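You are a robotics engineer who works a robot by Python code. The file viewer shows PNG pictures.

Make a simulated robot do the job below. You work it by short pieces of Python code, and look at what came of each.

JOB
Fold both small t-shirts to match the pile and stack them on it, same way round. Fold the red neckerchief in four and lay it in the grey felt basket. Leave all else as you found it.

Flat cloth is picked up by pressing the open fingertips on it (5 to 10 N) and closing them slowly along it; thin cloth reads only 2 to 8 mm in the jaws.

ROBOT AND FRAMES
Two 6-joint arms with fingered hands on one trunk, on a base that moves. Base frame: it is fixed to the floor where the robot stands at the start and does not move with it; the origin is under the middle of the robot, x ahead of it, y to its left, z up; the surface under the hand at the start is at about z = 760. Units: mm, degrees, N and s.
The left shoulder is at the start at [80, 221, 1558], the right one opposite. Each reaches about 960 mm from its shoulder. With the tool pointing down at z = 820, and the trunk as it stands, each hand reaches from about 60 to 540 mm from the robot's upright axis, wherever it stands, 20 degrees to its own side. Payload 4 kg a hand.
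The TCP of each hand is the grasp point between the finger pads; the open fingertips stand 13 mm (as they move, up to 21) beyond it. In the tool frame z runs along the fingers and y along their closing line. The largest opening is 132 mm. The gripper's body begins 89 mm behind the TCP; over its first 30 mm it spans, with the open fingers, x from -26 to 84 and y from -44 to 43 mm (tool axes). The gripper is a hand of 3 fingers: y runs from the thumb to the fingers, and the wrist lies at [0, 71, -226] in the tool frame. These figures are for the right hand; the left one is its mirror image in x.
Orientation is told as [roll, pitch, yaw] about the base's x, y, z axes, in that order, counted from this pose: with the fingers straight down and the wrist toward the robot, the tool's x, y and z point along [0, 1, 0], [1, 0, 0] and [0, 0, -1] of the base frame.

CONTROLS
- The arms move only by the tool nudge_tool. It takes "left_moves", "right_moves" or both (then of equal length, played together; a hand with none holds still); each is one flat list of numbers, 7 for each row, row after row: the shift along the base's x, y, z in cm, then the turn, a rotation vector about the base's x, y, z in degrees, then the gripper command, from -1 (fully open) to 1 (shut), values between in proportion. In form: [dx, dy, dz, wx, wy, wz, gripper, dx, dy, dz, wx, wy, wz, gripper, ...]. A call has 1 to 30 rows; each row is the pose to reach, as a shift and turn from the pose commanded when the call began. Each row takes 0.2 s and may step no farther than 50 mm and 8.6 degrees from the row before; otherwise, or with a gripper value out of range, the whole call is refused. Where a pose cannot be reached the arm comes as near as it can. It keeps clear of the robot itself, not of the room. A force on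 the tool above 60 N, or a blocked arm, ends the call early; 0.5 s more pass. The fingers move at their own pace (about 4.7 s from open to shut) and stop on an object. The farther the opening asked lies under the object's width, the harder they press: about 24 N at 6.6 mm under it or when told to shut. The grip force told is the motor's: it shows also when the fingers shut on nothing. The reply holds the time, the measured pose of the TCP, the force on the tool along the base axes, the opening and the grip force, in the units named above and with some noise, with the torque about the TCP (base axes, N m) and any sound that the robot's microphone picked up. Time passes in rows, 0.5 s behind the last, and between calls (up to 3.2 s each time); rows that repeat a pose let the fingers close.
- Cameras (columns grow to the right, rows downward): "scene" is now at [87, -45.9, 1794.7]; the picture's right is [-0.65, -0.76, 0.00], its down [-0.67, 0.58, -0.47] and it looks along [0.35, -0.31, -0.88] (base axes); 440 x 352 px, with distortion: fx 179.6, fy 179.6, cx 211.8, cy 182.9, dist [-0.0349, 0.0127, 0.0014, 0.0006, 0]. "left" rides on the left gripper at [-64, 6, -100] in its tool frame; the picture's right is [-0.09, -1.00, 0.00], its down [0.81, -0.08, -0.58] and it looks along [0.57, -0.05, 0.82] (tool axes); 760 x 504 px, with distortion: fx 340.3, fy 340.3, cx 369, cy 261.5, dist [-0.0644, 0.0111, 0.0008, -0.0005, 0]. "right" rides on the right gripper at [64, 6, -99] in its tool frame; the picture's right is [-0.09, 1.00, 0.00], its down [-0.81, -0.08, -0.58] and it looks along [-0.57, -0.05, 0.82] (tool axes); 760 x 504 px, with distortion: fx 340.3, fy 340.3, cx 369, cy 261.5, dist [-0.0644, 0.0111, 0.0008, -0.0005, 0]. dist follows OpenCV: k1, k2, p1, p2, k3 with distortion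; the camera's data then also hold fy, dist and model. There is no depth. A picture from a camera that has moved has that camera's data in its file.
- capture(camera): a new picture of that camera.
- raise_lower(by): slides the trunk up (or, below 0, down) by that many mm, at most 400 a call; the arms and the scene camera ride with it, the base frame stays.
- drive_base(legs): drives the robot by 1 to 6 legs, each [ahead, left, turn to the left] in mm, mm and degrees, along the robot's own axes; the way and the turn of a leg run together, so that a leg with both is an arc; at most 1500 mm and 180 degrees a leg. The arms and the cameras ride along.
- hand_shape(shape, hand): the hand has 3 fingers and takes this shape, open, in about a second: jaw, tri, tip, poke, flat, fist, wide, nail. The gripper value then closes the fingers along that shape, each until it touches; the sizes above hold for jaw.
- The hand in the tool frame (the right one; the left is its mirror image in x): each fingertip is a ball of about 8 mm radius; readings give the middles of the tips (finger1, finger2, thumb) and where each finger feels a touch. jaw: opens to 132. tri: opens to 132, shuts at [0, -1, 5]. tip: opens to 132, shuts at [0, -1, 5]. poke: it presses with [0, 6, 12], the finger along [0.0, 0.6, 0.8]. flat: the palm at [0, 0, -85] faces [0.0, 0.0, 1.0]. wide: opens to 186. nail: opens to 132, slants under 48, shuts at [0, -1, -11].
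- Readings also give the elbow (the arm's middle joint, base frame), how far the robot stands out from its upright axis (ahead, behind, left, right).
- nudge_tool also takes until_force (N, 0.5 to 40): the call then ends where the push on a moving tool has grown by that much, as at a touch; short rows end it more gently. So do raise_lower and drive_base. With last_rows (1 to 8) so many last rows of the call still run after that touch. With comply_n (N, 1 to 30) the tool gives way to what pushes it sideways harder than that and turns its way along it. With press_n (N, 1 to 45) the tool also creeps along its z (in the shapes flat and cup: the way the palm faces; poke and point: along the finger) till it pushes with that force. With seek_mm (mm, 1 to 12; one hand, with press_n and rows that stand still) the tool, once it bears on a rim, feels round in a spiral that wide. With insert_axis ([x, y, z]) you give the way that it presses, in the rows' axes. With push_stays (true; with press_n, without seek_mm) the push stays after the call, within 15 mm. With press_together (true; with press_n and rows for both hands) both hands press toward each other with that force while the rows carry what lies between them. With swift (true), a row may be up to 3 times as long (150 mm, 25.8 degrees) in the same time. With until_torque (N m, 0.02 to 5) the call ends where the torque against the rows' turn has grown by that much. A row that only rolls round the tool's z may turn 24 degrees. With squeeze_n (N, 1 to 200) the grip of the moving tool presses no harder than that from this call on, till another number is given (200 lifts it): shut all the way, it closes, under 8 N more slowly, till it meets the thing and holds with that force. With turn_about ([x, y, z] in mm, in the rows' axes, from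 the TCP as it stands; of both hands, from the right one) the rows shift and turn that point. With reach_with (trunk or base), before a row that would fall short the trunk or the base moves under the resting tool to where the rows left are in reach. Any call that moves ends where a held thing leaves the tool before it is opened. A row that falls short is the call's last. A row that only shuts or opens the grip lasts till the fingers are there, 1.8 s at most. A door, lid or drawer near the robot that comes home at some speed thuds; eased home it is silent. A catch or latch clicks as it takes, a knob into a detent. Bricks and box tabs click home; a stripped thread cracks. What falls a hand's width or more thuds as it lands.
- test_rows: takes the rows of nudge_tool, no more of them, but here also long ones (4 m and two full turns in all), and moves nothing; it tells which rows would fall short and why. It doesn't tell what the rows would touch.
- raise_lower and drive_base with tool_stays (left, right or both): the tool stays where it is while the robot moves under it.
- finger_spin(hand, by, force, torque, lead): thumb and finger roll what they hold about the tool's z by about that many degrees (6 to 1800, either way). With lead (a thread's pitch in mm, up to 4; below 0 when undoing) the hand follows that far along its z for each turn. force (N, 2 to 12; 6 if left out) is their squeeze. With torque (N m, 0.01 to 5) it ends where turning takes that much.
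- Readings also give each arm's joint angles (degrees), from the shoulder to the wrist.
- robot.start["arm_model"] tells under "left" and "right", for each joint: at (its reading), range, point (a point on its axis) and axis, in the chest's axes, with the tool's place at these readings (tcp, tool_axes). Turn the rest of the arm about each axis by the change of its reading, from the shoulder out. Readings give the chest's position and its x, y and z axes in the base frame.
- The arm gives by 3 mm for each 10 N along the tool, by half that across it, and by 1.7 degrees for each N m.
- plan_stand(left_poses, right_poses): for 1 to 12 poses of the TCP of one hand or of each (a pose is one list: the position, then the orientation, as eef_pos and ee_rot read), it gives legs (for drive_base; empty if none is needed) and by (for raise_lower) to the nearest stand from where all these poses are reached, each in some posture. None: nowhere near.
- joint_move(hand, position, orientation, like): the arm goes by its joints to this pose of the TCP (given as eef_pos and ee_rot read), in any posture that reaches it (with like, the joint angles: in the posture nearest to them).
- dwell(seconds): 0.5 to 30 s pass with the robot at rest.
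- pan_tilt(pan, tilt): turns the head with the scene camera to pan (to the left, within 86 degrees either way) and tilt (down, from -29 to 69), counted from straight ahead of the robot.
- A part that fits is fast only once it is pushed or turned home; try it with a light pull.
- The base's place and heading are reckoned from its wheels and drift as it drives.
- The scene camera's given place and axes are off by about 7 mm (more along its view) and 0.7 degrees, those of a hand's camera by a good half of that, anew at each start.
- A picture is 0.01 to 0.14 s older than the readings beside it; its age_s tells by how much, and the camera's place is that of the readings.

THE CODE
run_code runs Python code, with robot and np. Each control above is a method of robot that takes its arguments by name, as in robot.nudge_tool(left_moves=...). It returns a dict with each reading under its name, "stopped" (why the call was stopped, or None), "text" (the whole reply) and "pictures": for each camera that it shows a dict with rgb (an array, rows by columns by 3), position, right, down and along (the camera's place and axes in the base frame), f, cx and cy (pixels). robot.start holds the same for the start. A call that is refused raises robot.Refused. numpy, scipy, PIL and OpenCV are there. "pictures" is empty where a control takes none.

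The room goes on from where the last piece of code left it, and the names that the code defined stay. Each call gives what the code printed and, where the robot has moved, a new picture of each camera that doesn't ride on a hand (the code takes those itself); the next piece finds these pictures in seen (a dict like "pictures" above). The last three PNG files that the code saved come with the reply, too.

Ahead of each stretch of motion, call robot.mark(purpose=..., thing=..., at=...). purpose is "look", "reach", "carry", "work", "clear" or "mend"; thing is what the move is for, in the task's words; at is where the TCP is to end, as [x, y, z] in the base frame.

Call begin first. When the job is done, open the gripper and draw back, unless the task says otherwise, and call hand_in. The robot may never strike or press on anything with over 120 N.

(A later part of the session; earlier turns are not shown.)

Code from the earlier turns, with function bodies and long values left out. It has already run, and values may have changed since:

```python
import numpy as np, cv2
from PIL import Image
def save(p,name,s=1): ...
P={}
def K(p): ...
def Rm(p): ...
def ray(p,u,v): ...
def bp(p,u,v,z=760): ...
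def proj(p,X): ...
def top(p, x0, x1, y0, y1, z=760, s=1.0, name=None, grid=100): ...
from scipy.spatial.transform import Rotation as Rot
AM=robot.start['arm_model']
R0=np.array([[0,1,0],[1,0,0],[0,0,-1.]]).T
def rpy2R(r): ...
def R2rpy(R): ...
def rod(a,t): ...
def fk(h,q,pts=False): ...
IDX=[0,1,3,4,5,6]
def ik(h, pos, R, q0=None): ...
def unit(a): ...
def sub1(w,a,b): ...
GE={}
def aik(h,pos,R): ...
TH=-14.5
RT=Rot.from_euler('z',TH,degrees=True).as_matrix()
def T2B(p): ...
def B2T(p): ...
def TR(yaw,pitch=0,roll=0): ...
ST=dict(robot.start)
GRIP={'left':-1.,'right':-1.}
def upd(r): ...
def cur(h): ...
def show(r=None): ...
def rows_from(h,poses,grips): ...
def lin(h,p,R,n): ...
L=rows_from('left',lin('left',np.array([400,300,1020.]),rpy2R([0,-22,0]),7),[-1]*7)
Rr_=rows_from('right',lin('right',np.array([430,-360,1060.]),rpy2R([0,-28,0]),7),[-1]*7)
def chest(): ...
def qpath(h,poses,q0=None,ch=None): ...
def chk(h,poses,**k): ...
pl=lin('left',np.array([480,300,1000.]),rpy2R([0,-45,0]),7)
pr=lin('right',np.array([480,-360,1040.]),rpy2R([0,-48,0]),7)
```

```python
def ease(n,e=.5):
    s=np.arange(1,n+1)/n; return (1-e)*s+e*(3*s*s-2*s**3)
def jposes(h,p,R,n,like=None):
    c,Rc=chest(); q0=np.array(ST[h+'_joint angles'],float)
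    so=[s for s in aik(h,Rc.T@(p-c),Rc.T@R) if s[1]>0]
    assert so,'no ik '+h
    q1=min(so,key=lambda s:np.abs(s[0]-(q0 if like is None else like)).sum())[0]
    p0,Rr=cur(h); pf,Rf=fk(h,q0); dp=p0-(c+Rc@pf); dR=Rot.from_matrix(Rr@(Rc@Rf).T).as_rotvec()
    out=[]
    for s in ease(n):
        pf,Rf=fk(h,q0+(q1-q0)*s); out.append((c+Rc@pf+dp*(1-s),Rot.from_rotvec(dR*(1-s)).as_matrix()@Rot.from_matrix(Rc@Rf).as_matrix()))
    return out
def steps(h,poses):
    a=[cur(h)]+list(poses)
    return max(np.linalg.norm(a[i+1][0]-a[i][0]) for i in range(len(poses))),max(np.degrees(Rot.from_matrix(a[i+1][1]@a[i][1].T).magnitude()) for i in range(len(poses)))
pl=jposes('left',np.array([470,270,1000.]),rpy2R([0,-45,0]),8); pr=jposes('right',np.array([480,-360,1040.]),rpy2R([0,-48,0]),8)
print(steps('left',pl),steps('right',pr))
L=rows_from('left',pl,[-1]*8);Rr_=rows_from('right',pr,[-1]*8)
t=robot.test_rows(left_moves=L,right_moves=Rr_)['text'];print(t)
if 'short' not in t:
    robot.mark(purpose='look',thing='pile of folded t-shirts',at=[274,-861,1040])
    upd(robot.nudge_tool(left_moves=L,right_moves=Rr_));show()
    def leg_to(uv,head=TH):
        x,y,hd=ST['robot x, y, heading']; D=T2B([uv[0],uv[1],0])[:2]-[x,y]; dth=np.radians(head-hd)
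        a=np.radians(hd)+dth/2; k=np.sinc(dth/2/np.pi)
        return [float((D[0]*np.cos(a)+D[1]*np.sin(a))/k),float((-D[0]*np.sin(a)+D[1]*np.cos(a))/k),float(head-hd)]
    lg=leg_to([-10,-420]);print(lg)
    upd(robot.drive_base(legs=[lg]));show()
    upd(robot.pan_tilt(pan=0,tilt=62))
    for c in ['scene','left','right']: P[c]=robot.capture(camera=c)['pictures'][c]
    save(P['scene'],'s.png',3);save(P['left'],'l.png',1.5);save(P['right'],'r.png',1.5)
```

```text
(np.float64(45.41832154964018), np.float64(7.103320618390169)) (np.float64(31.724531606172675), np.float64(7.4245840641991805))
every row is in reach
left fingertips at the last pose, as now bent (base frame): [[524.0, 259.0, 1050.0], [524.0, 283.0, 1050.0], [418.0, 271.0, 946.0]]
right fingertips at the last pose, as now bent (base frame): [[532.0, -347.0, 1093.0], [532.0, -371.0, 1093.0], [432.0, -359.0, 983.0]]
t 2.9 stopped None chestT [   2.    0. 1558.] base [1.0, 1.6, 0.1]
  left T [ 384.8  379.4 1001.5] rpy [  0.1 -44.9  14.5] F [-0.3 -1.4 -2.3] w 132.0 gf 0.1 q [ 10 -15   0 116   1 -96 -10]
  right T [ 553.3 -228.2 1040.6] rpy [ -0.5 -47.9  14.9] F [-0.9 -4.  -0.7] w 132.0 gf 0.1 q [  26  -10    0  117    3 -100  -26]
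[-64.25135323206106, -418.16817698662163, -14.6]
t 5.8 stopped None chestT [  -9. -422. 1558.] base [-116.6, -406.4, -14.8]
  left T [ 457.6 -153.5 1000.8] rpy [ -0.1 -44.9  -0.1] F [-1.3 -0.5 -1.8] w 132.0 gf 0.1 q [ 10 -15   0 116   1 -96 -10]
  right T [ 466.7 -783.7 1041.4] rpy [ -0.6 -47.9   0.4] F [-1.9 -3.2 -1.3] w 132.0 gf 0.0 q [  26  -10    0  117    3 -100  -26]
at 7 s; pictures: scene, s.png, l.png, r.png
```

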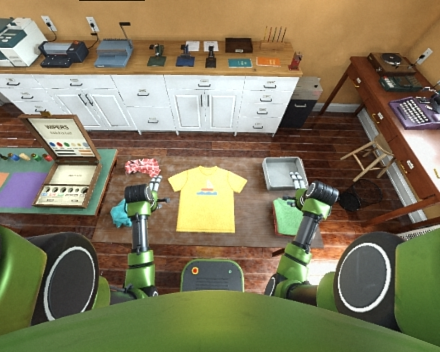

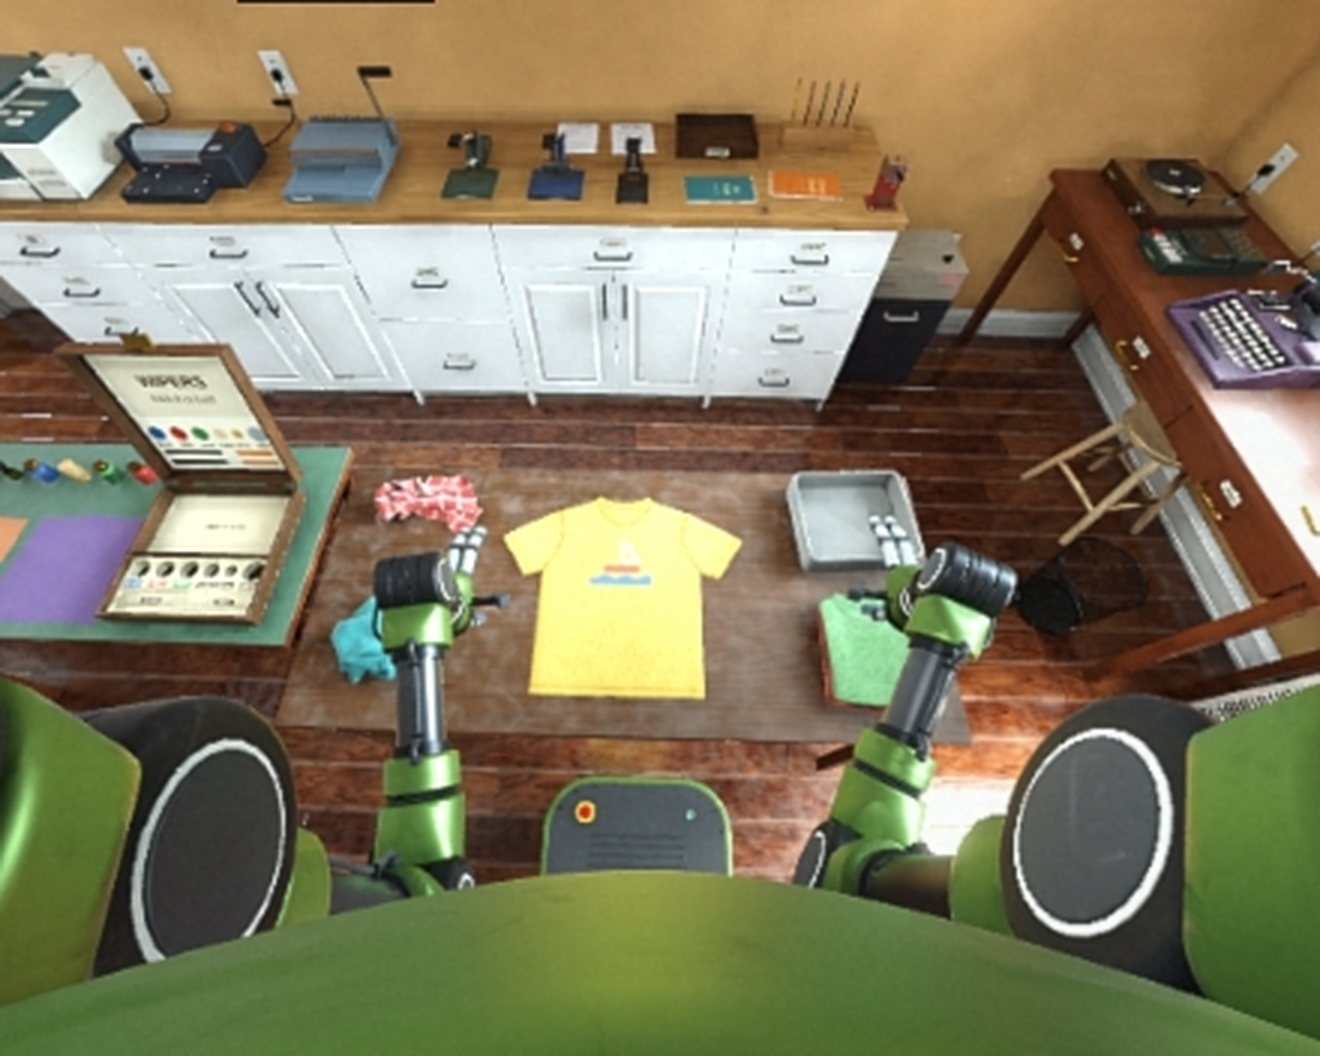

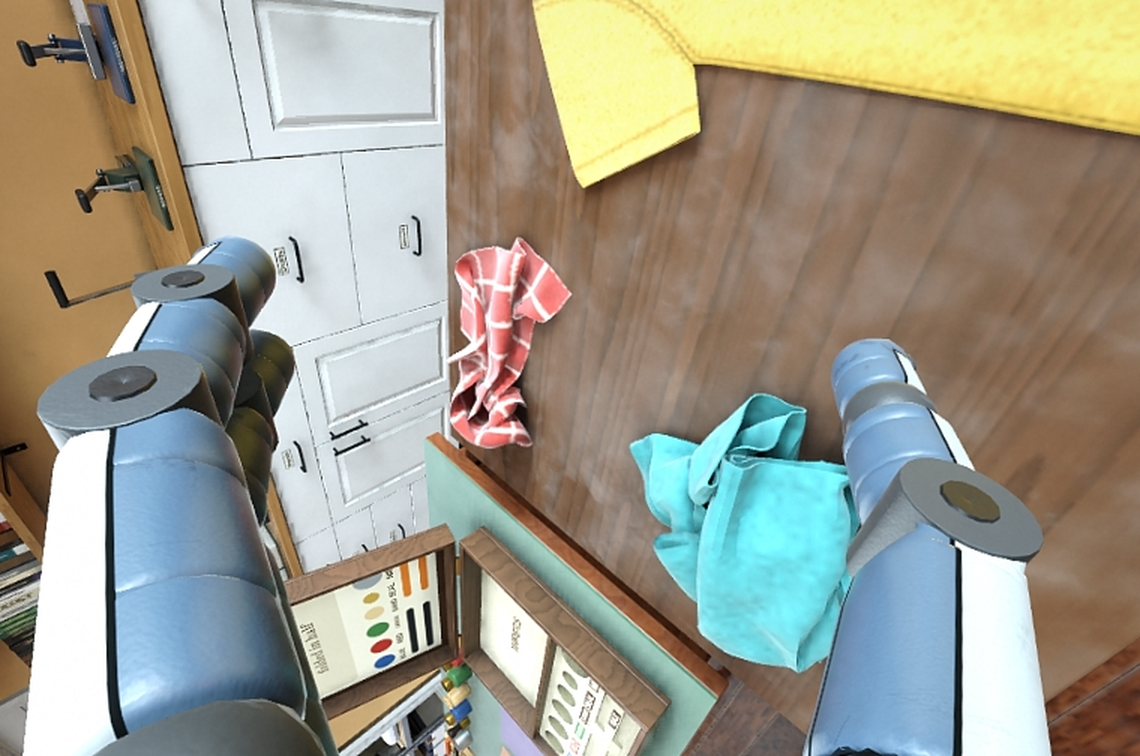

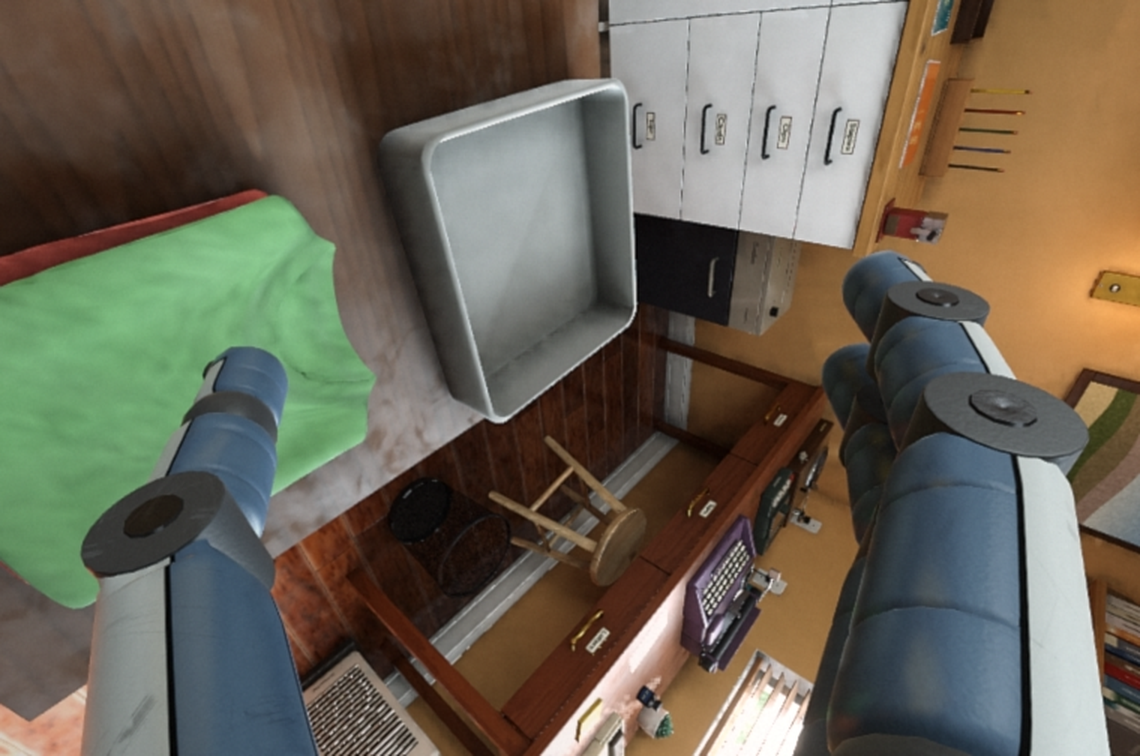

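```python
def toT(p):
    q=dict(p)
    for k in ['position','right','down','along']: q[k]=B2T(p[k])
    return q
HIST=[]
def cap(c):
    p=toT(robot.capture(camera=c)['pictures'][c]); P[c]=p; HIST.append((c,ST['time_s'],p)); return p
P0={c:cap(c) for c in P}
top(P0['scene'],200,950,-1200,350,s=1,name='t.png')
top(P0['right'],200,900,-1150,-650,z=800,s=2,name='t2.png',grid=50)
p=P0['right'];im=p['rgb'][100:450,0:300].astype(float); im=np.clip((im-60)*1.8,0,255).astype(np.uint8)
Image.fromarray(im).resize((1050,1225),Image.LANCZOS).save('a.png')
```

```text
at 7 s; pictures: t.png, t2.png, a.png
```

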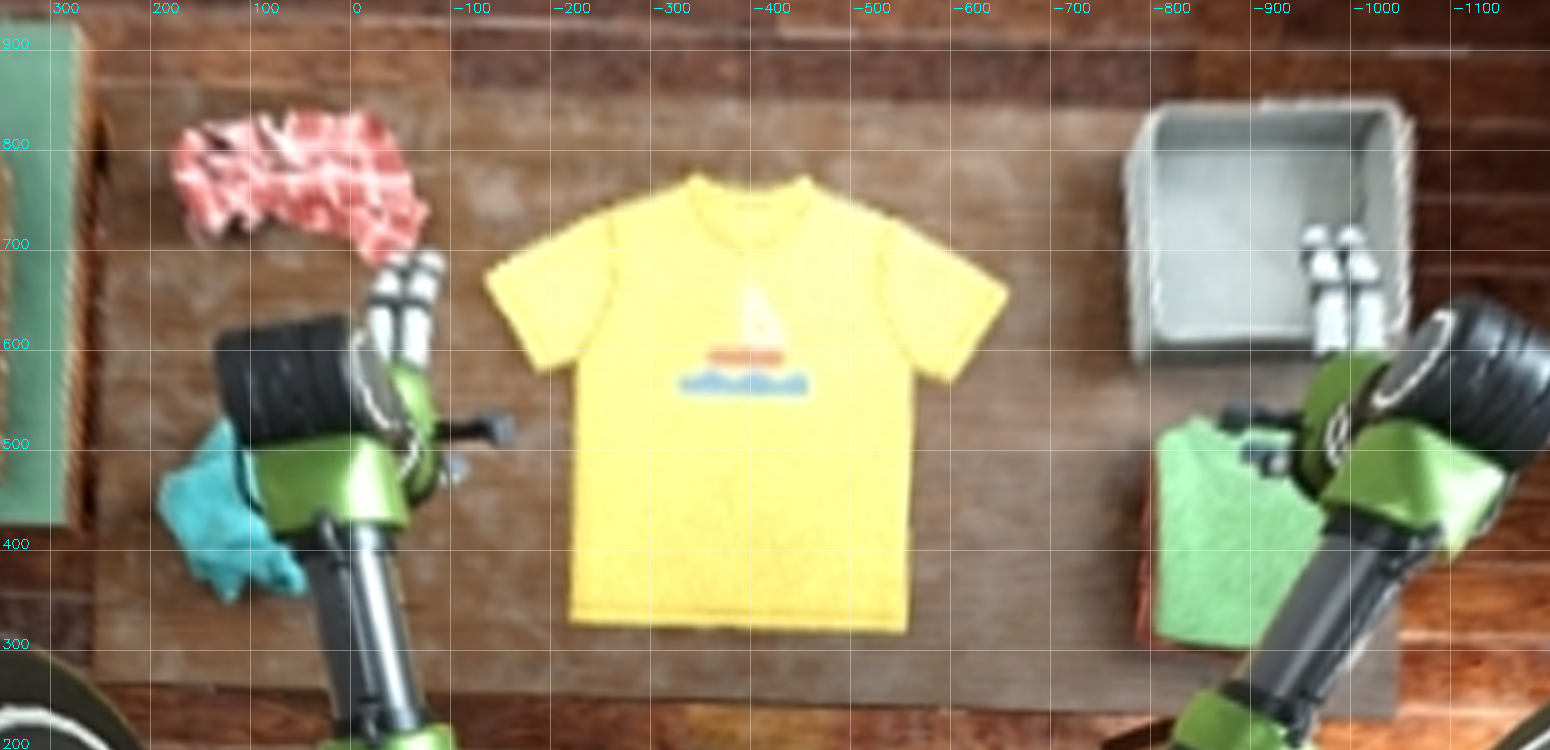

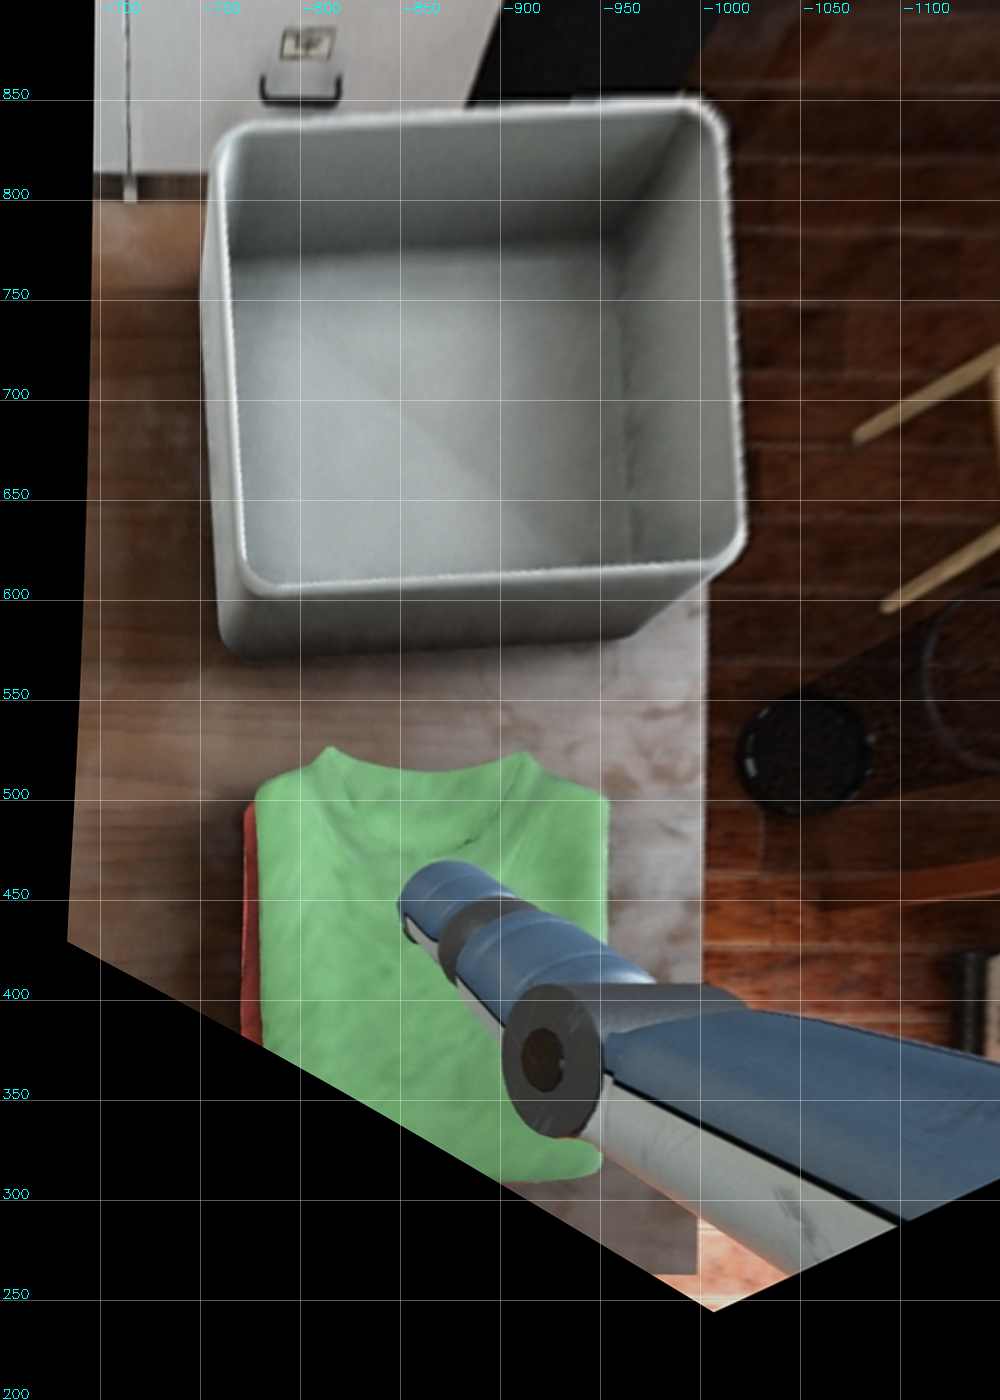

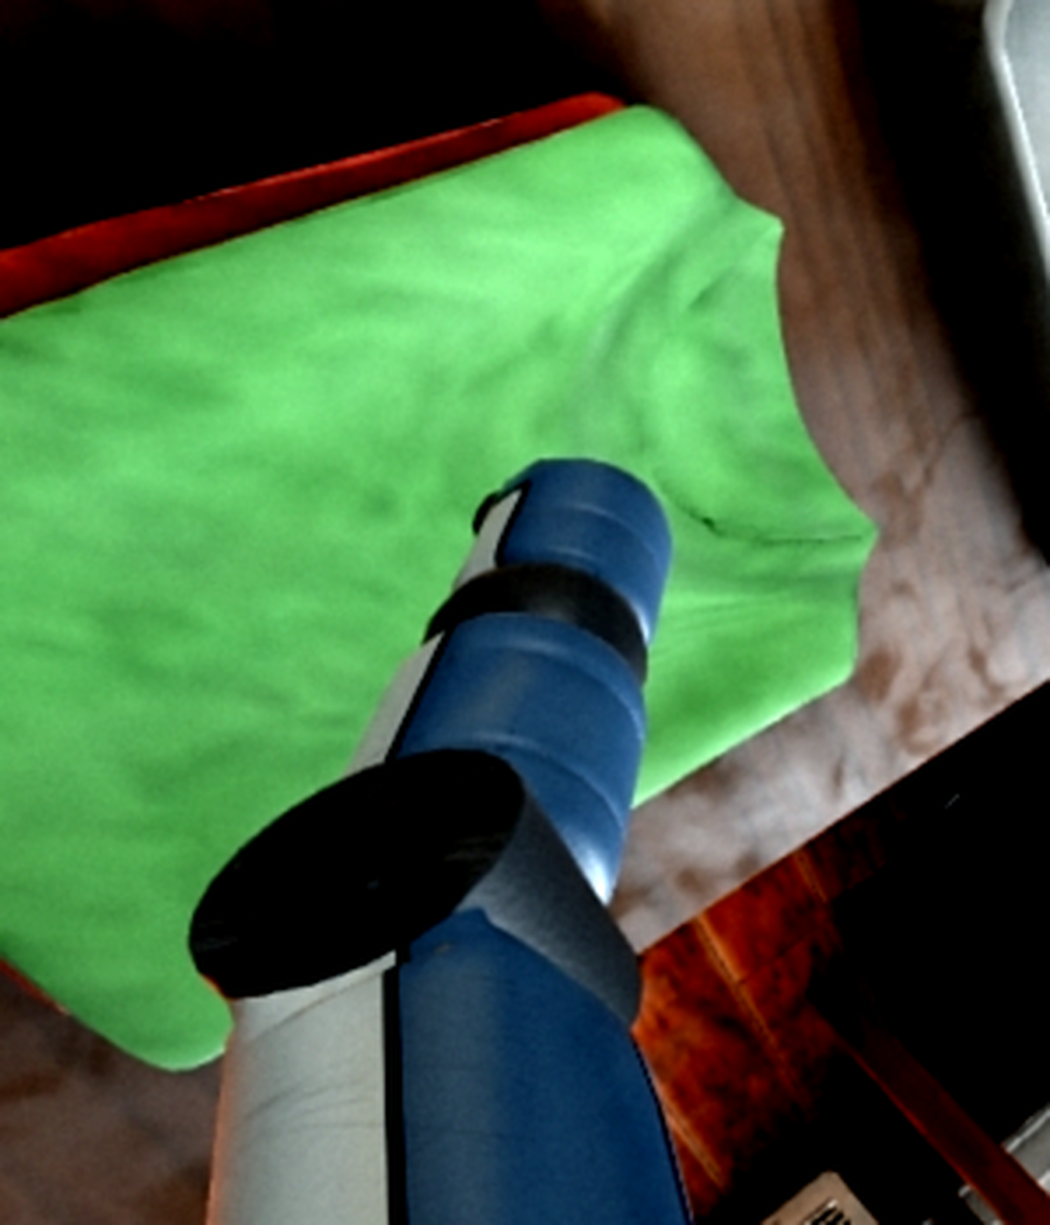

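```python
def Rz(a): return Rot.from_euler('z',a,degrees=True).as_matrix()
def Ry(a): return Rot.from_euler('y',a,degrees=True).as_matrix()
def Rx(a): return Rot.from_euler('x',a,degrees=True).as_matrix()
def ori(yaw,fw=0,side=0):
    # table axes: yaw about z, then fingers tipped forward (+u) by fw, then toward +v by side
    return Rx(side)@Ry(-fw)@Rz(yaw)@R0
def chT(u,v,z,hd=0): return (T2B([u,v,z])+RT@Rz(hd)@np.array([3.5,0,0]),RT@Rz(hd))
def TB(poses): return [(T2B(p),RT@R) for p,R in poses]
def interp(wps,n):
    out=[]
    for (p0,R0_),(p1,R1) in zip(wps[:-1],wps[1:]):
        rv=Rot.from_matrix(R1@R0_.T).as_rotvec()
        for s in np.arange(n)/n: out.append((np.array(p0)*(1-s)+np.array(p1)*s,Rot.from_rotvec(rv*s).as_matrix()@R0_))
    return out+[(np.array(wps[-1][0],float),wps[-1][1])]
def feas(h,posesT,ch):
    c,Rc=ch; pb=TB(posesT); res=[]
    for q0,mg in aik(h,Rc.T@(pb[0][0]-c),Rc.T@pb[0][1]):
        o=qpath(h,pb,q0=q0,ch=ch); res.append((round(min(x[1] for x in o)),round(max(x[2] for x in o)),q0.round().astype(int).tolist(),None if o[-1][0] is None else o[-1][0].round().astype(int).tolist()))
    return res
c=-388
for ru in [20,60]:
  for cz in [1400,1330]:
    for yaw in [120,135,150,165]:
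        w=[([720,c-130,772],ori(yaw)),([720,c-130,900],ori(yaw,15)),([750,c-130,1210],ori(yaw,45)),([530,c-130,1000],ori(yaw,20)),([310,c-130,780],ori(yaw))]
        print(ru,cz,yaw,feas('right',interp(w,8),chT(ru,c,cz)))
```

```text
20 1400 120 []
20 1400 135 [(21, 11, [-14, 41, 0, 29, -42, -56, -102], [-41, -26, 0, 115, -40, -87, -93]), (21, 11, [-14, 41, 0, 29, 138, 56, 78], [-41, -26, 0, 115, 140, 87, 87])]
20 1400 150 [(19, 8, [-13, 36, 0, 39, -35, -49, -120], [-40, -29, 0, 117, -38, -76, -105]), (17, 8, [-13, 36, 0, 39, 145, 49, 60], [-40, -29, 0, 117, 142, 76, 75])]
20 1400 165 [(17, 7, [-11, 33, 0, 44, -24, -43, -141], [-37, -31, 0, 118, -34, -65, -119]), (8, 7, [-11, 33, 0, 44, 156, 43, 39], [-37, -31, 0, 118, 146, 65, 61])]
20 1330 120 [(8, 7, [-14, 39, 0, 46, -40, -76, -99], [-41, -23, 0, 125, -41, -106, -90]), (8, 7, [-14, 39, 0, 46, 140, 76, 81], [-41, -23, 0, 125, 139, 106, 90])]
20 1330 135 [(13, 6, [-14, 35, 0, 53, -36, -69, -114], [-41, -26, 0, 127, -40, -96, -100]), (13, 6, [-14, 35, 0, 53, 144, 69, 66], [-41, -26, 0, 127, 140, 96, 80])]
20 1330 150 [(11, 5, [-13, 32, 0, 58, -29, -62, -130], [-40, -29, 0, 129, -37, -85, -112]), (11, 5, [-13, 32, 0, 58, 151, 62, 50], [-40, -29, 0, 129, 143, 85, 68])]
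20 1330 165 [(9, 5, [-11, 30, 0, 62, -20, -56, -148], [-37, -32, 0, 130, -32, -74, -126]), (4, 5, [-11, 30, 0, 62, 160, 56, 32], [-37, -32, 0, 130, 148, 74, 54])]
60 1400 120 [(14, 8, [-16, 34, 0, 43, -41, -71, -93], [-48, -27, 0, 116, -38, -101, -75]), (14, 8, [-16, 34, 0, 43, 139, 71, 87], [-48, -27, 0, 116, 142, 101, 105])]
60 1400 135 [(15, 6, [-15, 30, 0, 50, -38, -63, -108], [-49, -30, 0, 118, -40, -91, -85]), (15, 6, [-15, 30, 0, 50, 142, 63, 72], [-49, -30, 0, 118, 140, 91, 95])]
60 1400 150 [(13, 6, [-14, 26, 0, 56, -32, -56, -124], [-49, -33, 0, 119, -40, -80, -96]), (13, 6, [-14, 26, 0, 56, 148, 56, 56], [-49, -33, 0, 119, 140, 80, 84])]
60 1400 165 [(12, 6, [-12, 24, 0, 59, -23, -49, -143], [-47, -36, 0, 121, -37, -68, -109]), (7, 6, [-12, 24, 0, 59, 157, 49, 37], [-47, -36, 0, 121, 143, 68, 71])]
60 1330 120 [(5, 6, [-16, 30, 0, 61, -39, -82, -102], [-48, -28, 0, 128, -40, -110, -83]), (5, 6, [-16, 30, 0, 61, 141, 82, 78], [-48, -28, 0, 128, 140, 110, 97])]
60 1330 135 [(8, 6, [-15, 27, 0, 66, -35, -74, -116], [-49, -31, 0, 130, -40, -100, -93]), (8, 6, [-15, 27, 0, 66, 145, 74, 64], [-49, -31, 0, 130, 140, 100, 87])]
60 1330 150 [(6, 6, [-14, 24, 0, 70, -29, -67, -132], [-49, -34, 0, 131, -39, -89, -103]), (6, 6, [-14, 24, 0, 70, 151, 67, 48], [-49, -34, 0, 131, 141, 89, 77])]
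60 1330 165 [(4, 6, [-12, 23, 0, 73, -19, -61, -149], [-47, -37, 0, 133, -35, -77, -116]), (3, 6, [-12, 23, 0, 73, 161, 61, 31], [-47, -37, 0, 133, 145, 77, 64])]
at 7 s; pictures: none, as the robot has not moved
```

```python
def gcmd(w): return float(np.clip(1-w/66.,-1,1))
def curT(h):
    p,R=cur(h); return B2T(p),RT.T@R
def tipsT(h):
    p,R=curT(h); return np.array([p+R@np.array(t) for t in ST[h+'_fingertips']])
def play(paths,grips=None,test=True,**kw):
    # paths: {hand:[(p,R) base frame]}, grips {hand: list or scalar (command)}
    grips=grips or {}; n=len(next(iter(paths.values()))); args={}
    for h,ps in paths.items():
        g=grips.get(h,GRIP[h]); g=[g]*n if np.isscalar(g) else list(g)
        args[h+'_moves']=rows_from(h,ps,g)
    if test:
        t=robot.test_rows(**args)['text']
        if 'every row is in reach' not in t: raise RuntimeError(t)
    r=upd(robot.nudge_tool(**args,**kw))
    for h in paths: GRIP[h]=args[h+'_moves'][-1]
    if r.get('stopped'): print('STOPPED',r['stopped'])
    return r
def jplan(tg,nmin=3,like={},lim=(46,8.0)):
    for n in range(nmin,31):
        paths={h:jposes(h,T2B(p),RT@R,n,like.get(h)) for h,(p,R) in tg.items()}
        s=np.array([steps(h,paths[h]) for h in paths]).max(0)
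        if s[0]<lim[0] and s[1]<lim[1]: return paths
    raise RuntimeError('too long %s'%s)
def desc(paths,k=3):
    for h,ps in paths.items(): print(h,len(ps),[B2T(p).round().astype(int).tolist() for p,R in ps[::k]+ps[-1:]])
robot.mark(purpose='reach',thing='yellow t-shirt, both shoulders',at=T2B([718,c-128,775]).tolist())
upd(robot.drive_base(legs=[leg_to([40,c])]));show()
tg={'left':([722,c+128,1000],ori(-152)),'right':([717,c-128,1000],ori(152))}
paths=jplan(tg);desc(paths)
print(robot.test_rows(**{h+'_moves':rows_from(h,paths[h],[0]*len(paths[h])) for h in paths})['text'])
```

```text
t 9.1 stopped None chestT [  40. -391. 1558.] base [-58.9, -389.2, -14.6]
  left T [ 504.6 -118.  1002.5] rpy [  0.1 -45.    0.1] F [-1.3 -0.6 -2. ] w 132.0 gf 0.1 q [ 10 -15   0 116   1 -96 -10]
  right T [ 517.8 -748.3 1041.6] rpy [ -0.4 -48.    0.6] F [-1.1 -3.3 -1.1] w 132.0 gf 0.0 q [  26  -10    0  117    3 -100  -26]
left 25 [[513, -122, 1001], [544, -139, 996], [580, -164, 989], [613, -192, 982], [641, -218, 977], [664, -238, 975], [686, -250, 979], [706, -256, 989], [722, -260, 1000], [722, -260, 1000]]
right 25 [[526, -744, 1040], [556, -726, 1032], [590, -697, 1021], [623, -661, 1009], [650, -623, 998], [671, -587, 991], [689, -557, 989], [705, -533, 994], [717, -516, 1000], [717, -516, 1000]]
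every row is in reach
left fingertips at the last pose, as now bent (base frame): [[561.0, -439.0, 994.0], [567.0, -462.0, 994.0], [709.0, -415.0, 995.0]]
right fingertips at the last pose, as now bent (base frame): [[504.0, -638.0, 994.0], [521.0, -620.0, 994.0], [622.0, -730.0, 995.0]]
at 9 s; pictures: scene
```

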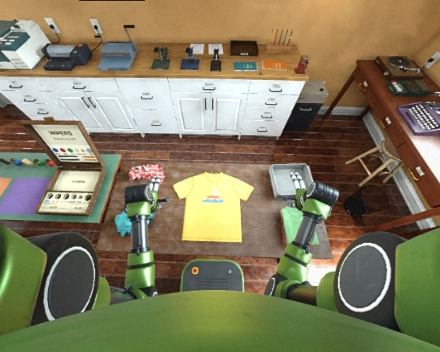

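```python
P1={k:cap(k) for k in P}
play(paths,{h:gcmd(56) for h in paths});show()
print(ST['left_fingertips'],ST['right_fingertips'])
upd(robot.raise_lower(by=-155));show()
P2={k:cap(k) for k in P}
save(P['left'],'l.png',1.5);save(P['right'],'r.png',1.5)
a=top(P['left'],550,850,-700,-100,s=2,grid=50);b=top(P['right'],550,850,-700,-100,s=2,grid=50)
Image.fromarray(np.vstack([a,b])).save('t.png')
```

```text
t 14.7 stopped None chestT [  45. -390. 1558.] base [-59.1, -389.2, -14.6]
  left T [ 723.6 -259.6  998.5] rpy [-1.000e-01 -1.000e-01 -1.521e+02] F [-0.4 -0.2  0.3] w 56.1 gf 0.1 q [ -13   28    0   66  -28  -64 -133]
  right T [ 718.5 -515.5  999.9] rpy [-0.000e+00 -1.000e-01  1.518e+02] F [-0.2 -0.1 -0.3] w 55.4 gf 0.0 q [ -13   27    0   67  -28  -65 -133]
[[-12.2, 35.8, 5.9], [12.0, 36.5, 5.4], [0.2, -36.8, 3.9]] [[11.9, 35.3, 5.6], [-12.2, 34.8, 5.1], [0.1, -37.2, 4.8]]
t 17.1 stopped None chestT [  45. -390. 1403.] base [-59.1, -389.2, -14.6]
  left T [ 723.8 -260.1  845.3] rpy [ 0.000e+00 -1.000e-01 -1.521e+02] F [ 0.4 -0.3  0.6] w 56.1 gf 0.0 q [ -13   28    0   66  -28  -64 -133]
  right T [ 718.6 -515.4  845.2] rpy [-1.000e-01 -1.000e-01  1.517e+02] F [ 0.1 -0.2  0.9] w 55.4 gf 0.0 q [ -13   27    0   67  -28  -65 -133]
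at 17 s; pictures: scene, l.png, r.png, t.png
```

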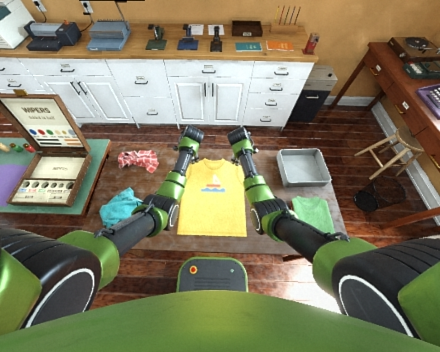

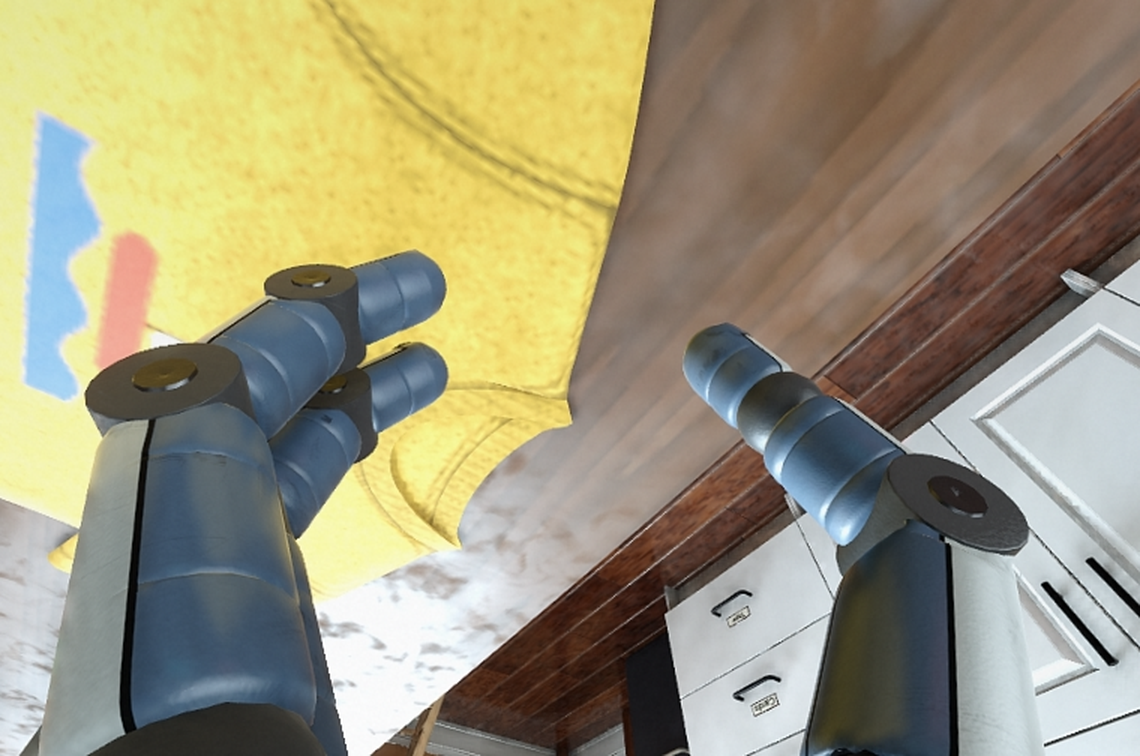

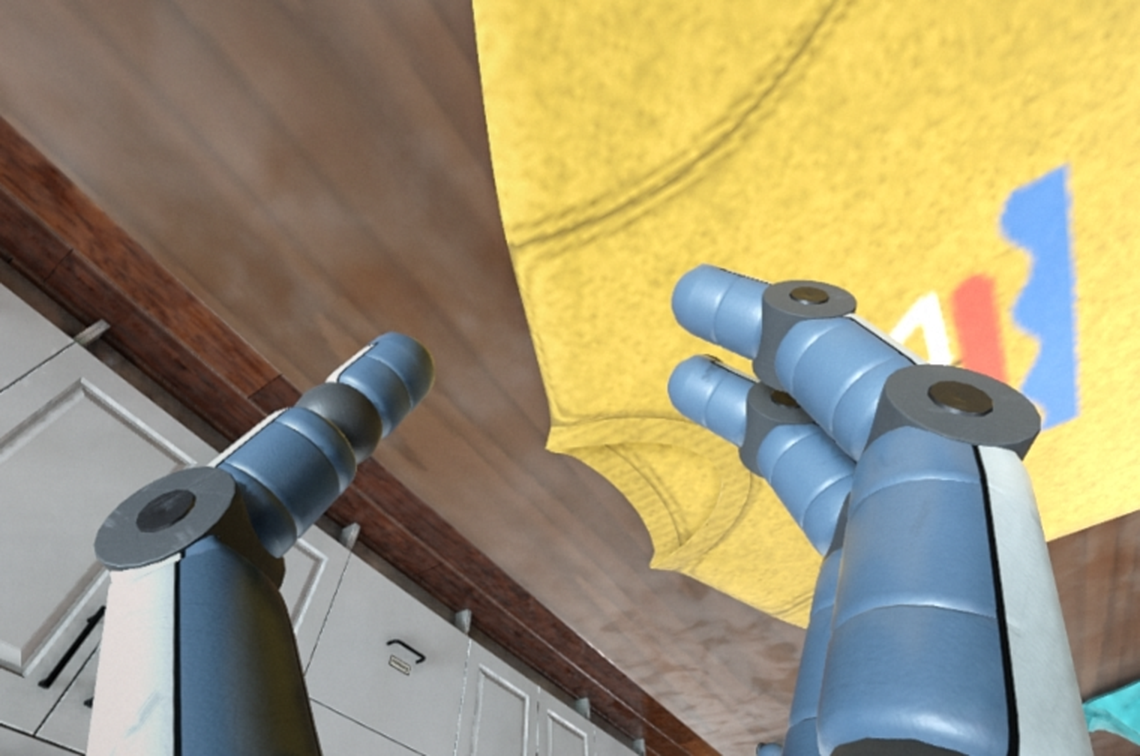

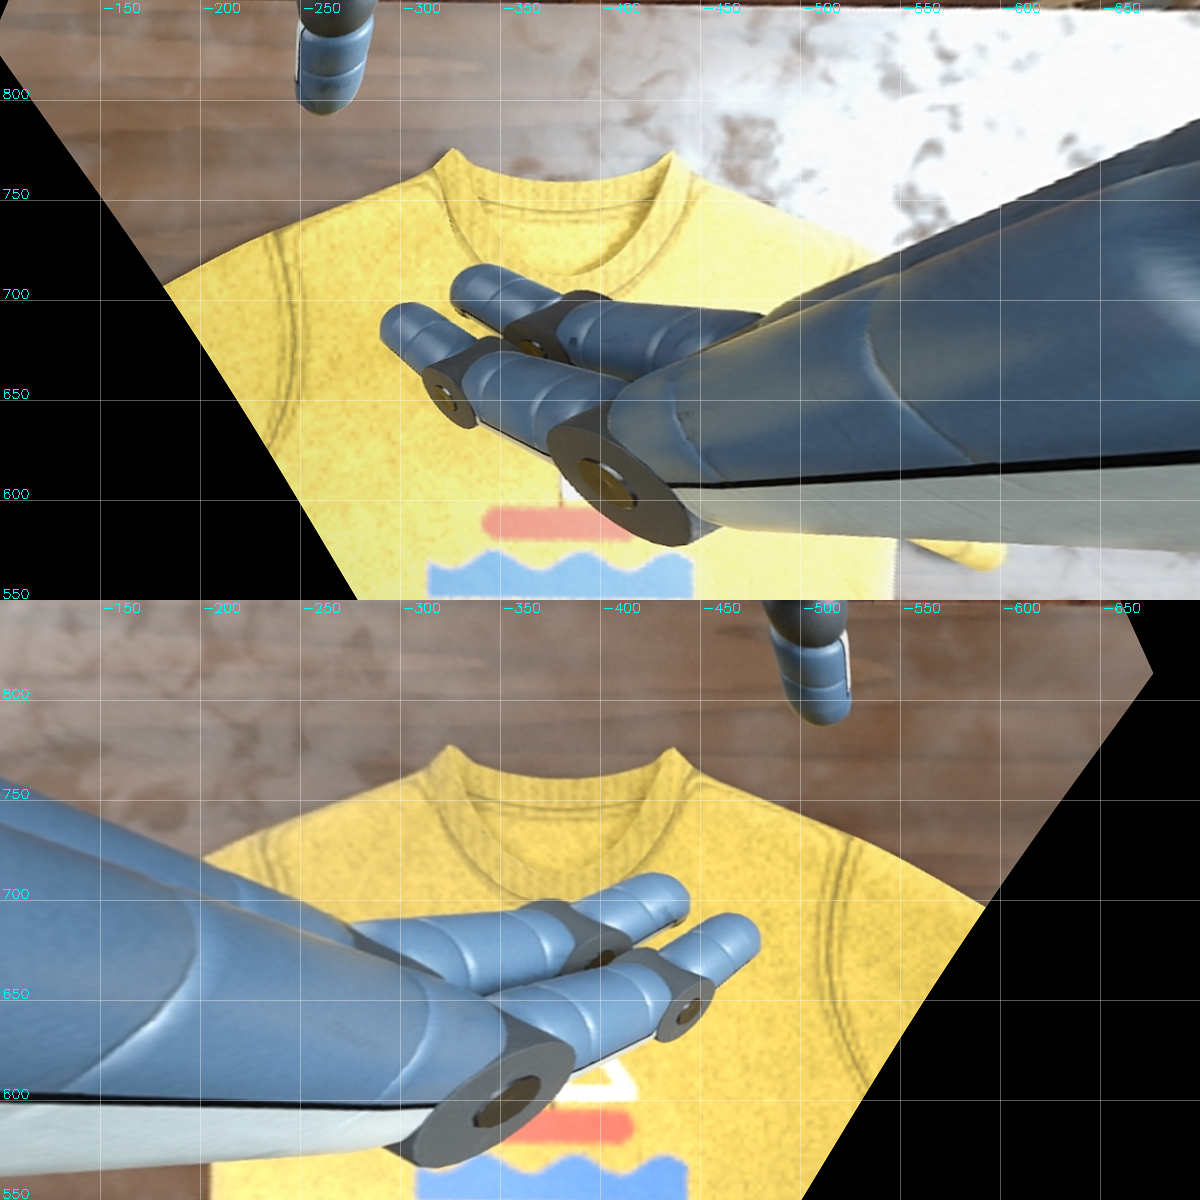

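```python
def linT(h,p,R,n,e=.5):
    p0,R0_=curT(h); rv=Rot.from_matrix(R@R0_.T).as_rotvec()
    return TB([(p0+(np.array(p,float)-p0)*s,Rot.from_rotvec(rv*s).as_matrix()@R0_) for s in ease(n,e)])
def still(hs,gl,**kw):
    args={h+'_moves':[float(x) for g in (gl[h] if isinstance(gl,dict) else gl) for x in [0,0,0,0,0,0,g]] for h in hs}
    r=upd(robot.nudge_tool(**args,**kw))
    for h in hs: GRIP[h]=args[h+'_moves'][-1]
    if r.get('stopped'): print('STOPPED',r['stopped'])
    return r
BOTH=['left','right']
play({'left':linT('left',[720,-258,784],ori(-153),4),'right':linT('right',[718,-505,784],ori(153),4)},{h:gcmd(44) for h in BOTH});show()
r=still(BOTH,[gcmd(44)]*5,press_n=7);show();print(r['text'])
```

```text
t 18.3 stopped None chestT [  44. -390. 1403.] base [-59.1, -389.2, -14.6]
  left T [ 719.9 -257.8  783.3] rpy [ 1.000e-01  1.000e-01 -1.527e+02] F [-0.2 -0.1  0.4] w 44.6 gf 0.0 q [ -13   29    0   54  -31  -54 -128]
  right T [ 717.8 -505.3  783.5] rpy [ 1.000e-01 -1.000e-01  1.533e+02] F [0.  0.  0.3] w 42.6 gf 0.0 q [ -14   29    0   54  -31  -55 -127]
t 19.9 stopped None chestT [  42. -390. 1403.] base [-59.1, -389.3, -14.6]
  left T [ 719.7 -258.   775.2] rpy [ 1.000e-01 -1.000e-01 -1.527e+02] F [-0.4  0.3  9.2] w 44.6 gf 0.3 q [ -13   30    0   51  -31  -52 -127]
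  right T [ 717.8 -505.2  775.6] rpy [ 1.000e-01 -3.000e-01  1.534e+02] F [-0.7 -1.   7.4] w 44.2 gf 0.0 q [ -14   30    0   50  -32  -53 -126]
time_s: 19.9
left_eef_pos: [632.2, -430.0, 775.2]
left_ee_rot: [0.1, -0.1, -167.2]
left_contact_force: [-0.3, 0.4, 9.2]
left_mean force: [0.13, -0.01, 3.87]
left_wrist_torque: [-0.03, 0.27, -0.02]
left_width: 44.6
left_finger_force: 0.3
left_shape: jaw
left_fingertips: [[-11.9, 29.9, 4.8], [11.9, 29.8, 4.5], [-0.5, -30.7, 4.0]]
left_joint angles: [-12.9, 29.7, 0.0, 50.7, -31.4, -52.1, -126.7]
left_elbow: [267.0, -293.0, 1096.0]
right_eef_pos: [568.5, -668.8, 775.6]
right_ee_rot: [0.1, -0.3, 138.9]
right_contact_force: [-0.9, -0.8, 7.4]
right_mean force: [-0.38, -0.27, 4.09]
right_wrist_torque: [0.11, 0.26, 0.06]
right_width: 44.2
right_finger_force: 0.0
right_shape: jaw
right_fingertips: [[11.6, 30.3, 5.2], [-12.0, 29.8, 5.0], [0.7, -31.2, 4.2]]
right_joint angles: [-14.2, 30.0, 0.0, 50.4, -31.8, -52.8, -125.7]
right_elbow: [184.0, -622.0, 1097.0]
left joints allow a turn about the tool's z of: [30.0, -40.0]
right joints allow a turn about the tool's z of: [40.0, -30.0]
trunk travel left (down, up): [-655.0, 185.0]
robot x, y, heading: [-59.1, -389.3, -14.6]
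stands out: [750.0, 290.0, 310.0, 310.0]
chest position: [-57.2, -388.4, 1403.0]
chest axes: [[0.9689, -0.2473, -0.0015], [0.2473, 0.9689, 0.0001], [0.0014, -0.0005, 1.0]]
head pan, tilt: [-0.1, 62.0]
at 20 s; pictures: scene
```

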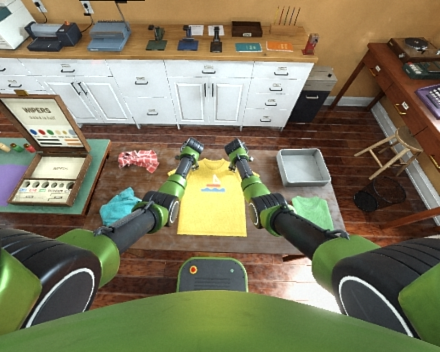

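```python
def pair(name='p.png',s=1.0):
    a=cap('left')['rgb'];b=cap('right')['rgb']; im=Image.fromarray(np.hstack([a,b]))
    if s!=1: im=im.resize((int(im.width*s),int(im.height*s)),Image.LANCZOS)
    im.save(name)
pair('a.png')
r=still(BOTH,list(np.linspace(gcmd(44),1,10)[1:])+[1]*2,press_n=7);show()
print(ST['left_fingertips'],ST['right_fingertips'])
pair('b.png')
```

```text
t 25.0 stopped None chestT [  42. -390. 1403.] base [-59.1, -389.2, -14.6]
  left T [ 720.  -258.4  772.7] rpy [   0.2    0.2 -152.7] F [-1.9 -1.7  8.4] w 8.9 gf 23.8 q [ -13   30    0   50  -32  -51 -126]
  right T [ 718.1 -504.4  772.9] rpy [  0.    0.  153.4] F [-1.2  2.6  5.6] w 5.3 gf 24.1 q [ -14   30    0   50  -32  -52 -125]
[[-11.9, 8.5, 2.7], [12.4, 6.5, 3.6], [-0.1, -5.7, 0.3]] [[12.4, 5.7, 2.3], [-12.2, 4.6, 2.5], [0.0, -1.1, -1.4]]
at 25 s; pictures: scene, a.png, b.png
```

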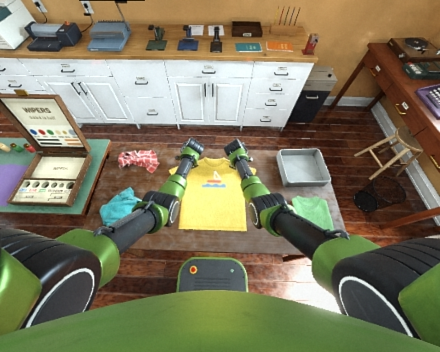

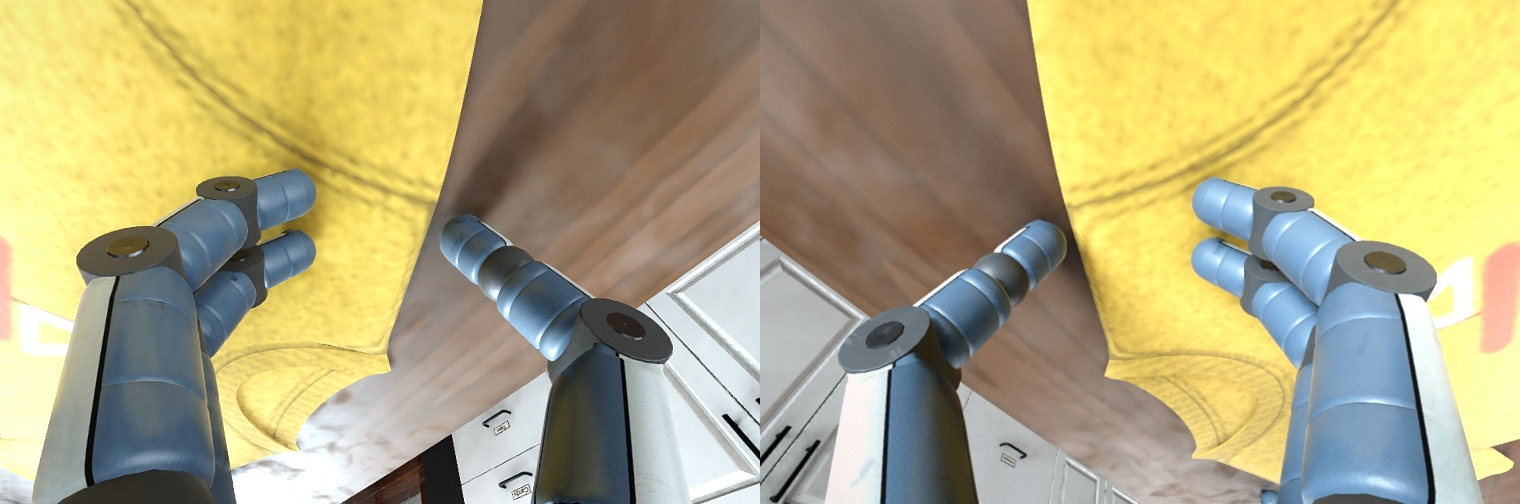

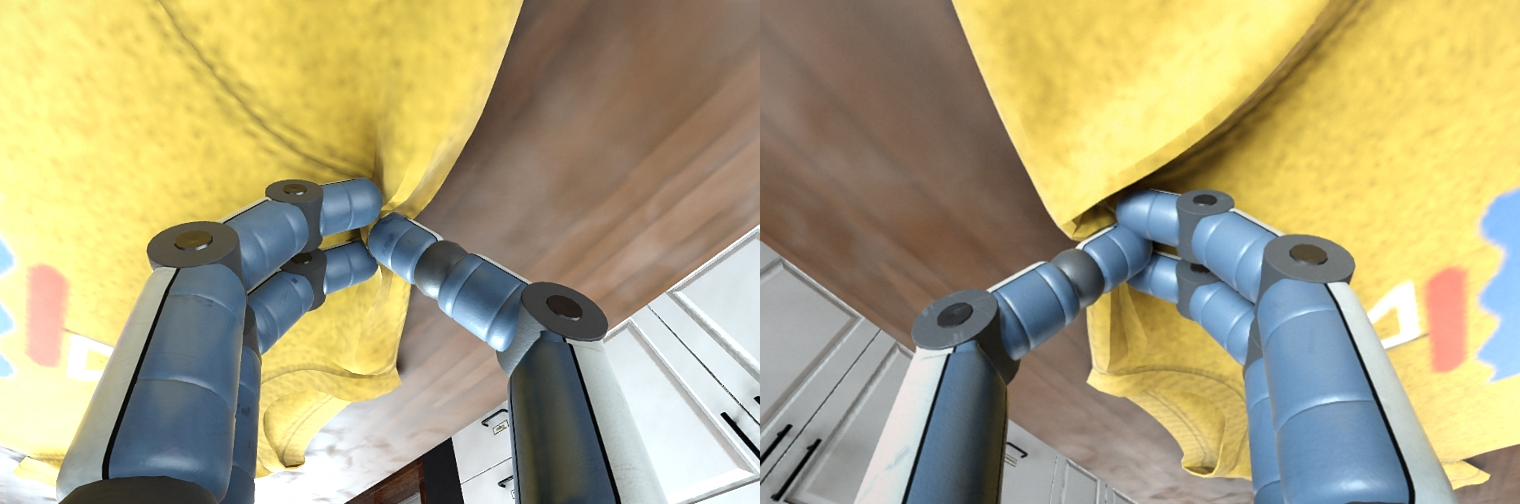

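```python
robot.mark(purpose='work',thing='yellow t-shirt: turn it face down',at=T2B([310,c-125,780]).tolist())
play({'left':linT('left',[720,-258,880],ori(-153,10),6),'right':linT('right',[718,-505,880],ori(153,10),6)});show()
print(ST['left_fingertips'],ST['right_fingertips'])
pair('b.png')
```

```text
t 27.5 stopped None chestT [  44. -390. 1403.] base [-59.1, -389.2, -14.6]
  left T [ 720.4 -257.8  876.8] rpy [   4.4    8.8 -152.7] F [-0.6 -1.  -1. ] w 7.6 gf 24.2 q [ -14   21    0   80  -31  -61 -132]
  right T [ 717.9 -505.1  876.5] rpy [ -4.7   9.  152.6] F [-0.8  0.3 -0.3] w 3.3 gf 24.1 q [ -15   21    0   80  -32  -62 -130]
[[-12.0, 6.7, 3.5], [12.4, 6.5, 3.6], [-0.1, -5.7, 0.3]] [[12.7, 4.2, 3.3], [-11.3, 3.1, 2.1], [0.0, -1.1, -1.4]]
at 27 s; pictures: scene, b.png
```

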